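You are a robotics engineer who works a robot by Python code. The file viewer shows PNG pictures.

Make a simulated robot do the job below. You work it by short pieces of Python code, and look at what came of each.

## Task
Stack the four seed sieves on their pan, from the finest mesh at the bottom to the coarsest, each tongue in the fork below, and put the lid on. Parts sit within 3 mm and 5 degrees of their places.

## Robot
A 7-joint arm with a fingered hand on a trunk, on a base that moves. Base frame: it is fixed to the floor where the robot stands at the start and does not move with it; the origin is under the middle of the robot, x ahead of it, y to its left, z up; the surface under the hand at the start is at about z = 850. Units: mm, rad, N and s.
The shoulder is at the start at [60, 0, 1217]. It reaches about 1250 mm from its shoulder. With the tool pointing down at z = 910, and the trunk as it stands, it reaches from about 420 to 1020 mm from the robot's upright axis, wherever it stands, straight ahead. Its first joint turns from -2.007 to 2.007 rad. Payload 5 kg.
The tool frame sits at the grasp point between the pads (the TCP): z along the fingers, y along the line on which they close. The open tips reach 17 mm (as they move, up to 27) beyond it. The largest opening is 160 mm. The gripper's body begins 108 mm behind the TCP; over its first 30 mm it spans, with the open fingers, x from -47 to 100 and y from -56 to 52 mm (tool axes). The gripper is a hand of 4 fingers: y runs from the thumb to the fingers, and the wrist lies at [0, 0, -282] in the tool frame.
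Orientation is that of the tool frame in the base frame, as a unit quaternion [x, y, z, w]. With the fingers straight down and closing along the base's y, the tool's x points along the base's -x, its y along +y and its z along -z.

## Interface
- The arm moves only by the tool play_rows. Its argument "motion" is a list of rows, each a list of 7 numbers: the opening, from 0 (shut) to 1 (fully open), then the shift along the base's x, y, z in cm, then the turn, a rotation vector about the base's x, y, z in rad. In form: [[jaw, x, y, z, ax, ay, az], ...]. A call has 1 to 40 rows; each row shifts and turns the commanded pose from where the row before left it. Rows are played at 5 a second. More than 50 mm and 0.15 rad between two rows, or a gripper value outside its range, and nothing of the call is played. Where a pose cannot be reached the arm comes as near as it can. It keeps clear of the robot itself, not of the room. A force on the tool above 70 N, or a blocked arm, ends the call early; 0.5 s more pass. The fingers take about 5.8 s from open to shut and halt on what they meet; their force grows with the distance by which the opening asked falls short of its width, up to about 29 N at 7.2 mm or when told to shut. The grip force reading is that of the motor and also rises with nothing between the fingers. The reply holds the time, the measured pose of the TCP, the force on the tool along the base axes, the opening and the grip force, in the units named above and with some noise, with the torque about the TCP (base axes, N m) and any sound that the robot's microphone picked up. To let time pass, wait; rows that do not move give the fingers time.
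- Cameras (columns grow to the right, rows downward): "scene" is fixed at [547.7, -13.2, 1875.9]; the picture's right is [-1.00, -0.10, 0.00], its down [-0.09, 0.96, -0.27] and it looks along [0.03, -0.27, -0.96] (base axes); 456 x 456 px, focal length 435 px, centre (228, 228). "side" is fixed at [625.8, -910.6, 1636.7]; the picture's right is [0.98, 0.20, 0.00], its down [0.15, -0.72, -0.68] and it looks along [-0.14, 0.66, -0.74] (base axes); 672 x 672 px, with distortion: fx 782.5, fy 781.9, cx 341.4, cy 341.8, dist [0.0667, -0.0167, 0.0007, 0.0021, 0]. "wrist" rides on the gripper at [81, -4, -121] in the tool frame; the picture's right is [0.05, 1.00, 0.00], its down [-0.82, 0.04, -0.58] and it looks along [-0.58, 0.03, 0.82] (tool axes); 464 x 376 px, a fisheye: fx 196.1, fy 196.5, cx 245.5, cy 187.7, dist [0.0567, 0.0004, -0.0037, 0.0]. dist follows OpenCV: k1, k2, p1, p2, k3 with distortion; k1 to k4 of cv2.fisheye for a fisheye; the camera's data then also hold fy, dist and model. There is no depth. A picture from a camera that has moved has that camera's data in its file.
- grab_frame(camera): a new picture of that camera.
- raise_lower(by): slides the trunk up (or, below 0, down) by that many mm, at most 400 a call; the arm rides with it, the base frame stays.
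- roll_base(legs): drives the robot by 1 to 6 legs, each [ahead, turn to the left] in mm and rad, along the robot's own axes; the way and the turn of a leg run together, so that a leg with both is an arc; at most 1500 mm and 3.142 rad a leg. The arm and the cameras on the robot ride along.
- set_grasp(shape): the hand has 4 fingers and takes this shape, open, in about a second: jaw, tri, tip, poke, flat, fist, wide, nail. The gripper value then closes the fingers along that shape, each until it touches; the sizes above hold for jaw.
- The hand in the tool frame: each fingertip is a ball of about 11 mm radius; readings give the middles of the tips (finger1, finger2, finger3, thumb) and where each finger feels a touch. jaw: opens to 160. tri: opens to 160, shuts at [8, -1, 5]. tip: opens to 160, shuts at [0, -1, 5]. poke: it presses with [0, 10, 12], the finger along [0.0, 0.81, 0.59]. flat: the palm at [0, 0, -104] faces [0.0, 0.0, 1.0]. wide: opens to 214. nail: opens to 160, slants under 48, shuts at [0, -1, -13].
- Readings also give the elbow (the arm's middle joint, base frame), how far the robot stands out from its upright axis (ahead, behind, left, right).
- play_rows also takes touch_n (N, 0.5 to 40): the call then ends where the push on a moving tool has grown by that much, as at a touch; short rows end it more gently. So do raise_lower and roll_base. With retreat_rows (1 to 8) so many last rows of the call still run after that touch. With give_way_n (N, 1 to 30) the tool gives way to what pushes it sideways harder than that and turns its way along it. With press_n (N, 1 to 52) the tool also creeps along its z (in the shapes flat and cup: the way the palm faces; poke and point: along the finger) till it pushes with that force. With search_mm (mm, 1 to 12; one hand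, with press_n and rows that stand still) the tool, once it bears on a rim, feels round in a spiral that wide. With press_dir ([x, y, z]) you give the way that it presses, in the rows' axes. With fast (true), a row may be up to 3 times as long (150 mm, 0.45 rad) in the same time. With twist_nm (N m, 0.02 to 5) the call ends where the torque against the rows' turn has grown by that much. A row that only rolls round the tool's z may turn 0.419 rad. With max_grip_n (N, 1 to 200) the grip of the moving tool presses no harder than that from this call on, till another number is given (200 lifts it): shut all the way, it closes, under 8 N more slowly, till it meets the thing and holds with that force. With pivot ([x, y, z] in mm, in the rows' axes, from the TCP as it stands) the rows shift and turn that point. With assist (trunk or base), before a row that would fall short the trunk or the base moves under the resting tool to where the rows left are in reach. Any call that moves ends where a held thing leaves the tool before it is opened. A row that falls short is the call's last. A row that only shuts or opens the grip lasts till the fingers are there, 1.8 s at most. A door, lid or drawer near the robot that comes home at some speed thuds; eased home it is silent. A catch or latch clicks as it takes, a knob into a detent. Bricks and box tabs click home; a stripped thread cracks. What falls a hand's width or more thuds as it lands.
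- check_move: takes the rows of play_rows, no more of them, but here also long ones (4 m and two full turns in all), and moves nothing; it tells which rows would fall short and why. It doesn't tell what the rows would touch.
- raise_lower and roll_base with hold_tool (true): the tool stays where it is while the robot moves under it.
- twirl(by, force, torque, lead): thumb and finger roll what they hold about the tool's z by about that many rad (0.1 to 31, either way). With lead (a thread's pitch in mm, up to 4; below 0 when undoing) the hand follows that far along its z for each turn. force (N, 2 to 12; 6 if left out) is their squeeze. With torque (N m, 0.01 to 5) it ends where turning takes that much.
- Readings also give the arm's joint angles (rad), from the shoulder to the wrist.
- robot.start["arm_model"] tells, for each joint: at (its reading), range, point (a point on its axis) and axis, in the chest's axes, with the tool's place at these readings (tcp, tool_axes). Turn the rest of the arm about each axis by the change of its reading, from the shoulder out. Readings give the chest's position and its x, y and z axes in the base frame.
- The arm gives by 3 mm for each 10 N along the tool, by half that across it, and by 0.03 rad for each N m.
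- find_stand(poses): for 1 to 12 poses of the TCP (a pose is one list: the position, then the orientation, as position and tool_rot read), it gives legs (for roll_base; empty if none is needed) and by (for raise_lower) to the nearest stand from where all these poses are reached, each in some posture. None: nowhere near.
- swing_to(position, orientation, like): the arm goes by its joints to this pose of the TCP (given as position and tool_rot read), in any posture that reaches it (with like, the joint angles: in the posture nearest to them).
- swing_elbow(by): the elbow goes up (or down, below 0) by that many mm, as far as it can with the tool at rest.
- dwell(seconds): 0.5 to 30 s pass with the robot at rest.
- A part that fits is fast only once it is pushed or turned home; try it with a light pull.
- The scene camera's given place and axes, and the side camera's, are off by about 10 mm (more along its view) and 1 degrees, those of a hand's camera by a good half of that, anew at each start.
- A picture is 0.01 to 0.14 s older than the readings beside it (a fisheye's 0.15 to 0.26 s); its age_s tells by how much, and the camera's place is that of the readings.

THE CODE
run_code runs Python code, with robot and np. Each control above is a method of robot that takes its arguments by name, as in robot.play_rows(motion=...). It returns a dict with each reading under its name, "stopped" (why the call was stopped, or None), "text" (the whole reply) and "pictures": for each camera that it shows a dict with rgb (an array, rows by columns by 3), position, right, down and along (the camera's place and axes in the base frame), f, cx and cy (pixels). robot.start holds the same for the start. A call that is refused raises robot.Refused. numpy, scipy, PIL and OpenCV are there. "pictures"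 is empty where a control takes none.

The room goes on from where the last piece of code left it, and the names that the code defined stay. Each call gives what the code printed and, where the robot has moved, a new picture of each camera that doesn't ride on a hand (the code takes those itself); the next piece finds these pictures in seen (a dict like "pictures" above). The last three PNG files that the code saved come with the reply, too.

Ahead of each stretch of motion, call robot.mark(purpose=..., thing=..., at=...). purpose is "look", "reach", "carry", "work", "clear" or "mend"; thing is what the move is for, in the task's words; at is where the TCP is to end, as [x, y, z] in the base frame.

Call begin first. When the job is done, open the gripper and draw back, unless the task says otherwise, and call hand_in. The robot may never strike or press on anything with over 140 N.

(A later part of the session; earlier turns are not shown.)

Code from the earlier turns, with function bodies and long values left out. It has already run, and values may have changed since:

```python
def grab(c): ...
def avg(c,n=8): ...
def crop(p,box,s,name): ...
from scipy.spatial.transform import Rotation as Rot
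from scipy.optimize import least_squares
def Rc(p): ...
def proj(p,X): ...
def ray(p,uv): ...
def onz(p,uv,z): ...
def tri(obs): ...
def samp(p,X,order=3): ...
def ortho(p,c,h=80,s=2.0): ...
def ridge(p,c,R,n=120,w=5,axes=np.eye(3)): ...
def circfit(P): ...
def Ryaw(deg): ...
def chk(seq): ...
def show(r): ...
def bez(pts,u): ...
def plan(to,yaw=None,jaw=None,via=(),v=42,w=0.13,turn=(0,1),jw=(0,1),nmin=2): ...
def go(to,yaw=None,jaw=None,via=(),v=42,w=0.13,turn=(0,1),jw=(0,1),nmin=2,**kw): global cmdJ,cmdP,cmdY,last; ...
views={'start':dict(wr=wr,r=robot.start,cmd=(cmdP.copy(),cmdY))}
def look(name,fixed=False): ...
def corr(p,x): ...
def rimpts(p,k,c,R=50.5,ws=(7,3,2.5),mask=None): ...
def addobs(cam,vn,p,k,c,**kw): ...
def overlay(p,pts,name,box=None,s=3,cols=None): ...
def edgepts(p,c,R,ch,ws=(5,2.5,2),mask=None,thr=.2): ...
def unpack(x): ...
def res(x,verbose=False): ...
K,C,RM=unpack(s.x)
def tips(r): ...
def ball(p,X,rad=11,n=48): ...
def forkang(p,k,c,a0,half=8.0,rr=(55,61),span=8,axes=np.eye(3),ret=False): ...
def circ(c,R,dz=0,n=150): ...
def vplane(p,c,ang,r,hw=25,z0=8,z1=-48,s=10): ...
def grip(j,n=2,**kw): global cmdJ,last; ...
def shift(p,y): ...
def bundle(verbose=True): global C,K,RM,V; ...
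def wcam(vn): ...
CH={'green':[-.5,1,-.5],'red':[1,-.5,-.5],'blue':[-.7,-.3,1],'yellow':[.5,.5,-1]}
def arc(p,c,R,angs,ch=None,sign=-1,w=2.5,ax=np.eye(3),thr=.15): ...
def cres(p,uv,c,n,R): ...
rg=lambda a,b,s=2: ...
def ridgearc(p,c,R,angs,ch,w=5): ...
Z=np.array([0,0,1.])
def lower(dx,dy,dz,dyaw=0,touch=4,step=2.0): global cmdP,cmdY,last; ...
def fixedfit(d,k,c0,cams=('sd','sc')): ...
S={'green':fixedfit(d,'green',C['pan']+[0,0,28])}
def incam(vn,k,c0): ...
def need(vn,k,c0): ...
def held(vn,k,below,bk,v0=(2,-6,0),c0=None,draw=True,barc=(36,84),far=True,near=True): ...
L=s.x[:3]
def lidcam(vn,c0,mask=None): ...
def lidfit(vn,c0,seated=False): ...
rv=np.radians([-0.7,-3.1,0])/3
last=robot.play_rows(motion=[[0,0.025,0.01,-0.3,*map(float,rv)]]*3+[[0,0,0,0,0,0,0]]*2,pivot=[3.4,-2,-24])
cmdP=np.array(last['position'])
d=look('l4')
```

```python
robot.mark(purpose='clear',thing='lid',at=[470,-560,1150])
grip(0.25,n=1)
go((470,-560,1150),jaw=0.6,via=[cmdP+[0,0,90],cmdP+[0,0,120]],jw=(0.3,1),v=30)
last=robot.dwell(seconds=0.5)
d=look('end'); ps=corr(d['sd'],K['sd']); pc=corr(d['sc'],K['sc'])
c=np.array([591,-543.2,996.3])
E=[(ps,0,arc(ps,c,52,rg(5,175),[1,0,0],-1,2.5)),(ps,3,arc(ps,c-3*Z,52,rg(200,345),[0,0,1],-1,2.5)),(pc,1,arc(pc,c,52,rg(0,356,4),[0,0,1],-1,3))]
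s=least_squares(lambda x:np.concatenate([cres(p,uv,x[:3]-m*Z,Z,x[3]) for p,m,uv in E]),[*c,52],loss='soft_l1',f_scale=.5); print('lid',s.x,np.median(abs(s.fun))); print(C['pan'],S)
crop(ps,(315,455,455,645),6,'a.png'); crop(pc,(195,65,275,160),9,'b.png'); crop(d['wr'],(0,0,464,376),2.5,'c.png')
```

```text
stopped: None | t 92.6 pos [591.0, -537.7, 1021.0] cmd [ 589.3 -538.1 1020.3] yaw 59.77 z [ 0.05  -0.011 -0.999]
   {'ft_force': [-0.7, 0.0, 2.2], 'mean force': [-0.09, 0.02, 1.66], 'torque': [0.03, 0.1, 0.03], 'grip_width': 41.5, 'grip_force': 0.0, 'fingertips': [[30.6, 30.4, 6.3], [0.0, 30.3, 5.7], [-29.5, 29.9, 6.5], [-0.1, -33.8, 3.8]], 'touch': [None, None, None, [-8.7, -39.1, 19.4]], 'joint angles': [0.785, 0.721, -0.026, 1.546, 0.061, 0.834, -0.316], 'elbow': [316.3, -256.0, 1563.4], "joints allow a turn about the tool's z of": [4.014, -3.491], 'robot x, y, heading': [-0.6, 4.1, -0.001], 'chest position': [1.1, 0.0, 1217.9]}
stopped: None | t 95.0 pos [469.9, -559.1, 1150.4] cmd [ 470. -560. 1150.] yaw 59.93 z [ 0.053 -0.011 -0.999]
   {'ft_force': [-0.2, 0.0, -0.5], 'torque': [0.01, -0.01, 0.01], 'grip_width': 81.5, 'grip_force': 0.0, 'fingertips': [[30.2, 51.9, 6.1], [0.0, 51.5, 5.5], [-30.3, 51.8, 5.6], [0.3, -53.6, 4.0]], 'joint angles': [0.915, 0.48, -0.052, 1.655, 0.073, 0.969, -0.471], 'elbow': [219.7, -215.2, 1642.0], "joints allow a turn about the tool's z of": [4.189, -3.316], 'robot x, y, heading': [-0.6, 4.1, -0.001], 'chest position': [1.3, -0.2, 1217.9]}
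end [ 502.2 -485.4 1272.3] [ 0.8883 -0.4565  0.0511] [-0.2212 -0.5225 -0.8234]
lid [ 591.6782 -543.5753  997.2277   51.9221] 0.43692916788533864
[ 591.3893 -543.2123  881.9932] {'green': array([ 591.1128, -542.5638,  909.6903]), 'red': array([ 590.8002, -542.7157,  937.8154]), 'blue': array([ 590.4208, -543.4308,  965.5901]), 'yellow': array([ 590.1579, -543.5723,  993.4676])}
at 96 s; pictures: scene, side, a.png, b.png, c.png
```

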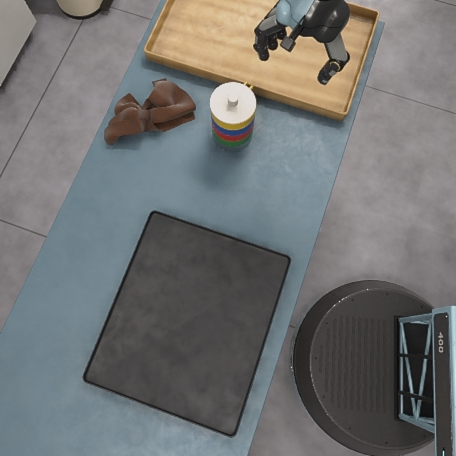

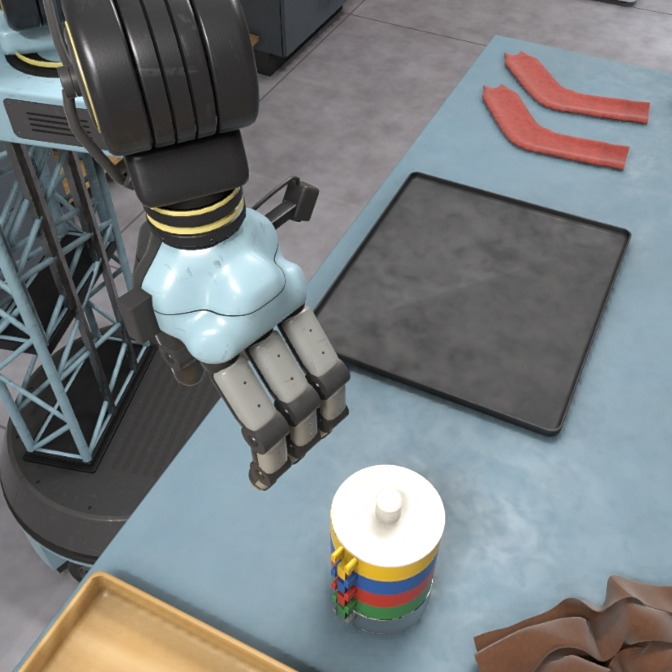

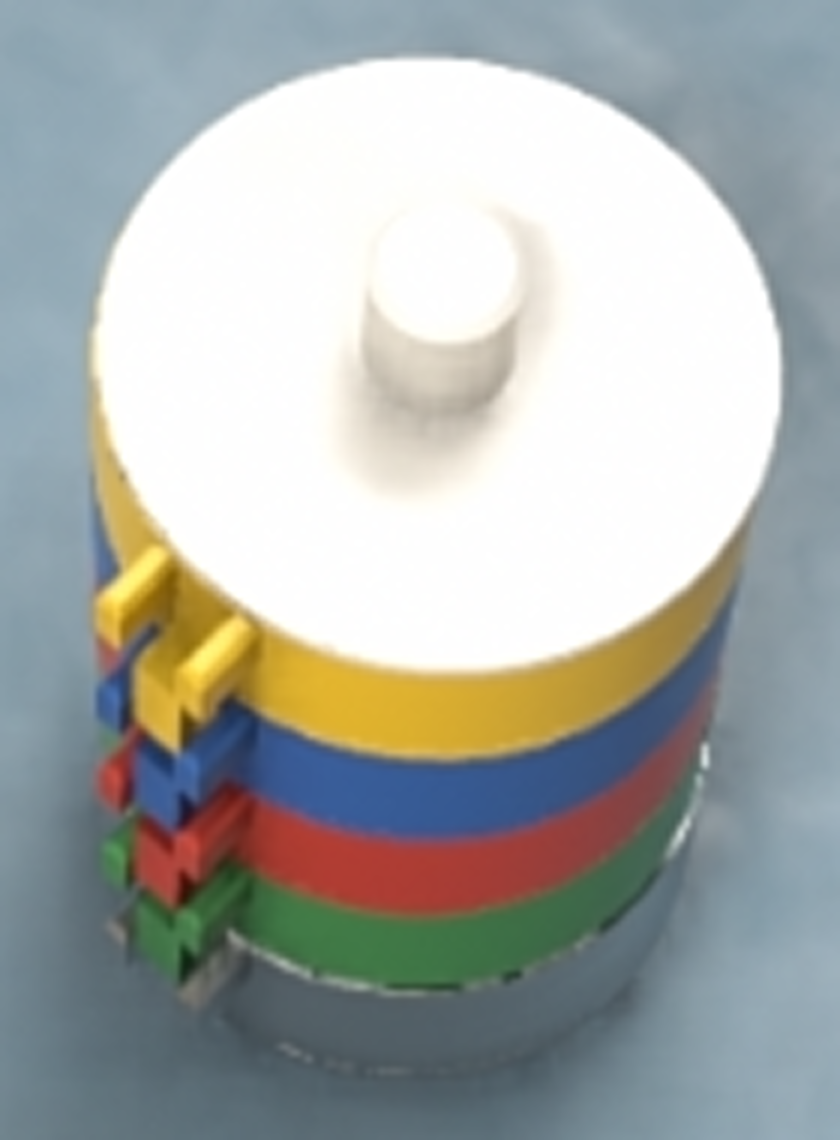

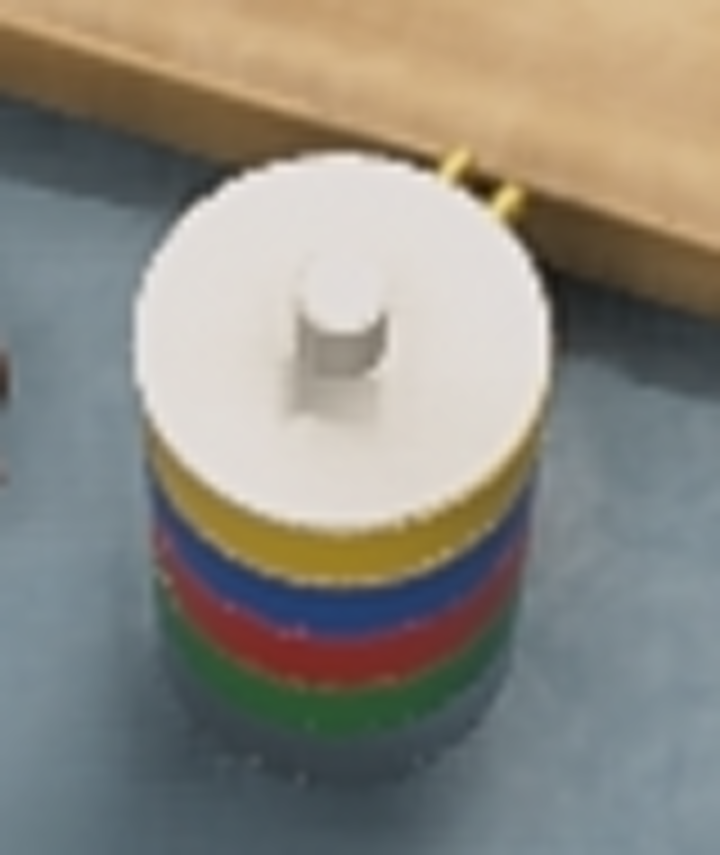

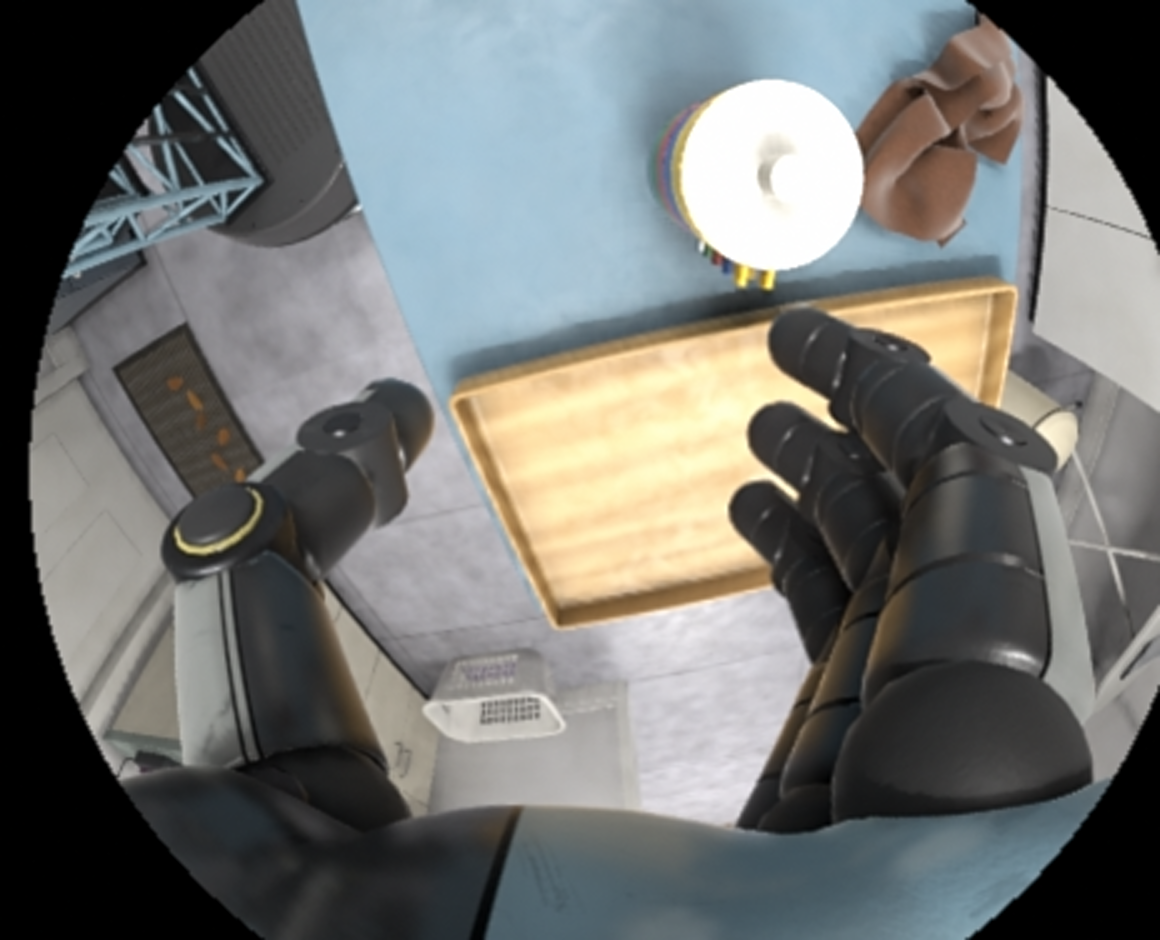

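```python
def full(ps,pc,c):
    E=[(ps,0,arc(ps,c,52,rg(5,160),[1,1,1],-1,2.5)),(ps,1.5,arc(ps,c-1.5*Z,52,rg(200,345),[0,0,1],-1,2.5)),(pc,0,arc(pc,c,52,rg(0,356,3),[0,0,1],-1,3))]
    def f(x):
        n=Rot.from_rotvec([x[4],x[5],0]).apply(Z); return np.concatenate([cres(p,uv,x[:3]-m*n,n,x[3]) for p,m,uv in E])
    s=least_squares(f,[*c,52,0,0],loss='soft_l1',f_scale=.5,x_scale='jac'); print(s.x[:4].round(2),np.degrees(s.x[4:]).round(2))
full(ps,pc,np.array([591.5,-543.5,997.])); full(corr(views['y1b']['sd'],K['sd']),corr(views['y4']['sc'],K['sc']),L)
c=np.array([591.5,-543.5,996.5])
overlay(ps,[proj(ps,circ(c,52)),proj(ps,circ(c,11.5,0,40)),proj(ps,circ(c,11.5,22.5,40))],'a.png',(320,455,455,600),8,cols=[(255,0,255),(0,0,255),(255,0,0)])
pw=corr(d['wr'],K['wr']); crop(pw,(250,20,360,125),9,'b.png')
```

```text
[ 591.44 -543.39  996.54   52.48] [-1.44 -0.56]
[ 551.29 -197.31  860.72   52.37] [-1.08 -0.06]
at 96 s; pictures: a.png, b.png
```

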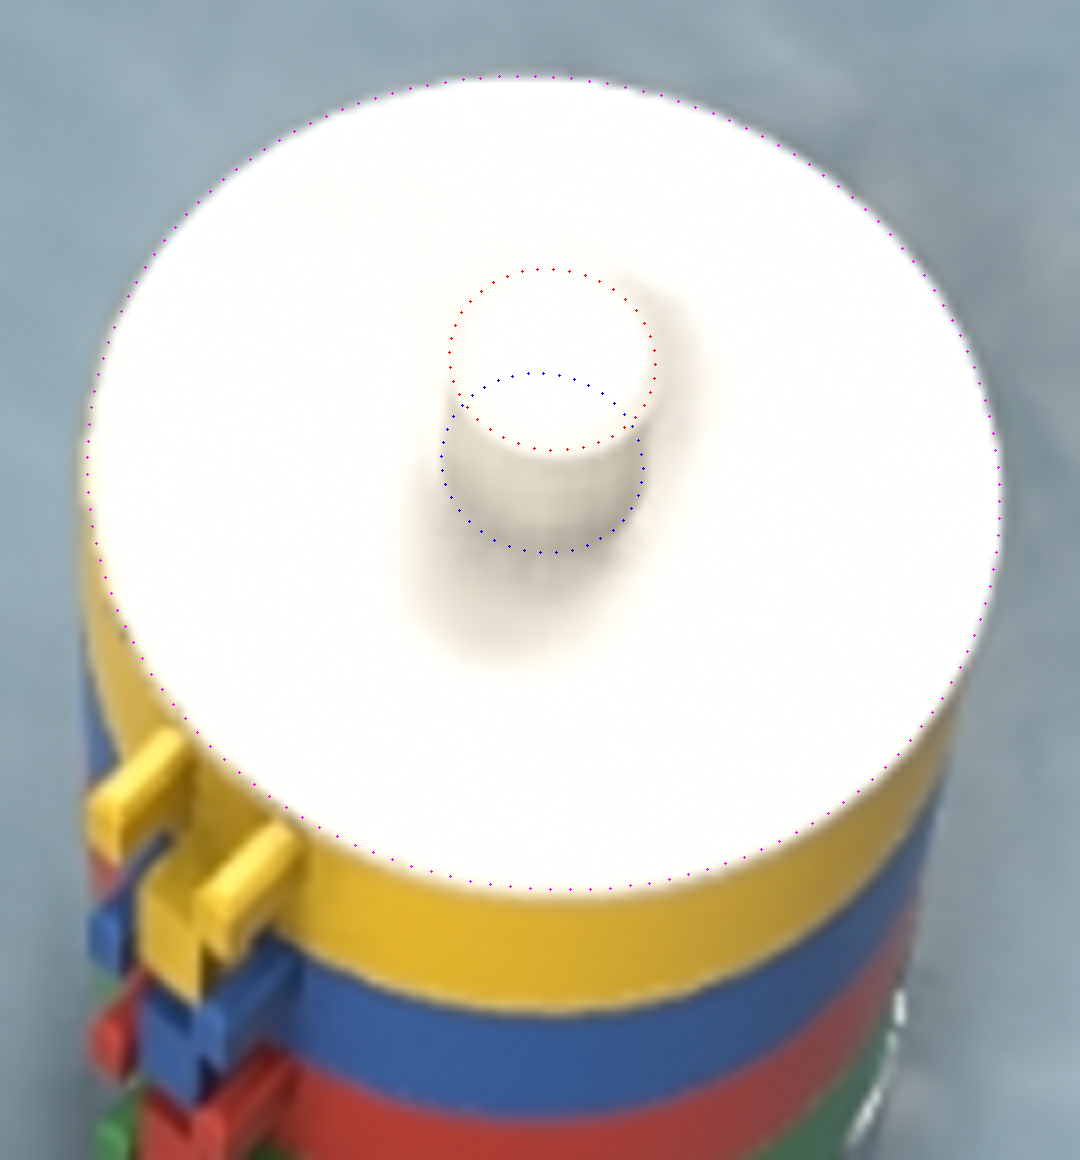

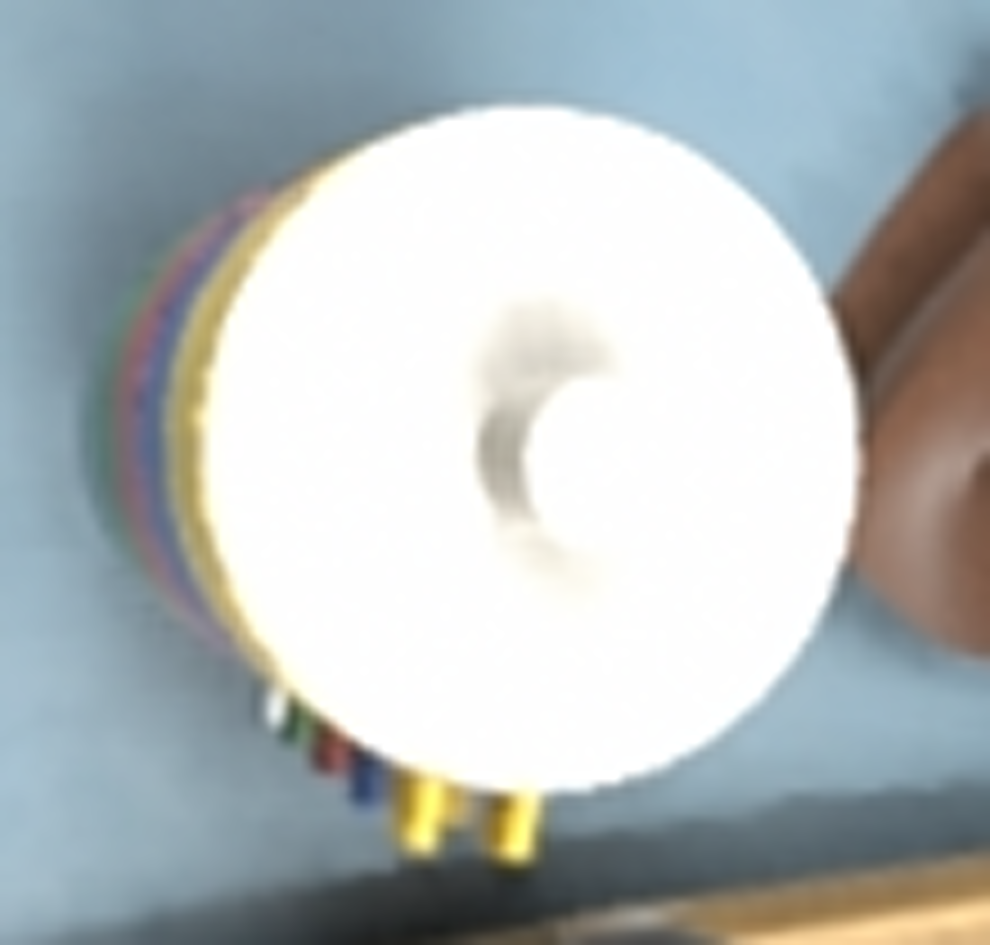

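Request:
hand_in()

```text
Handed in.
```

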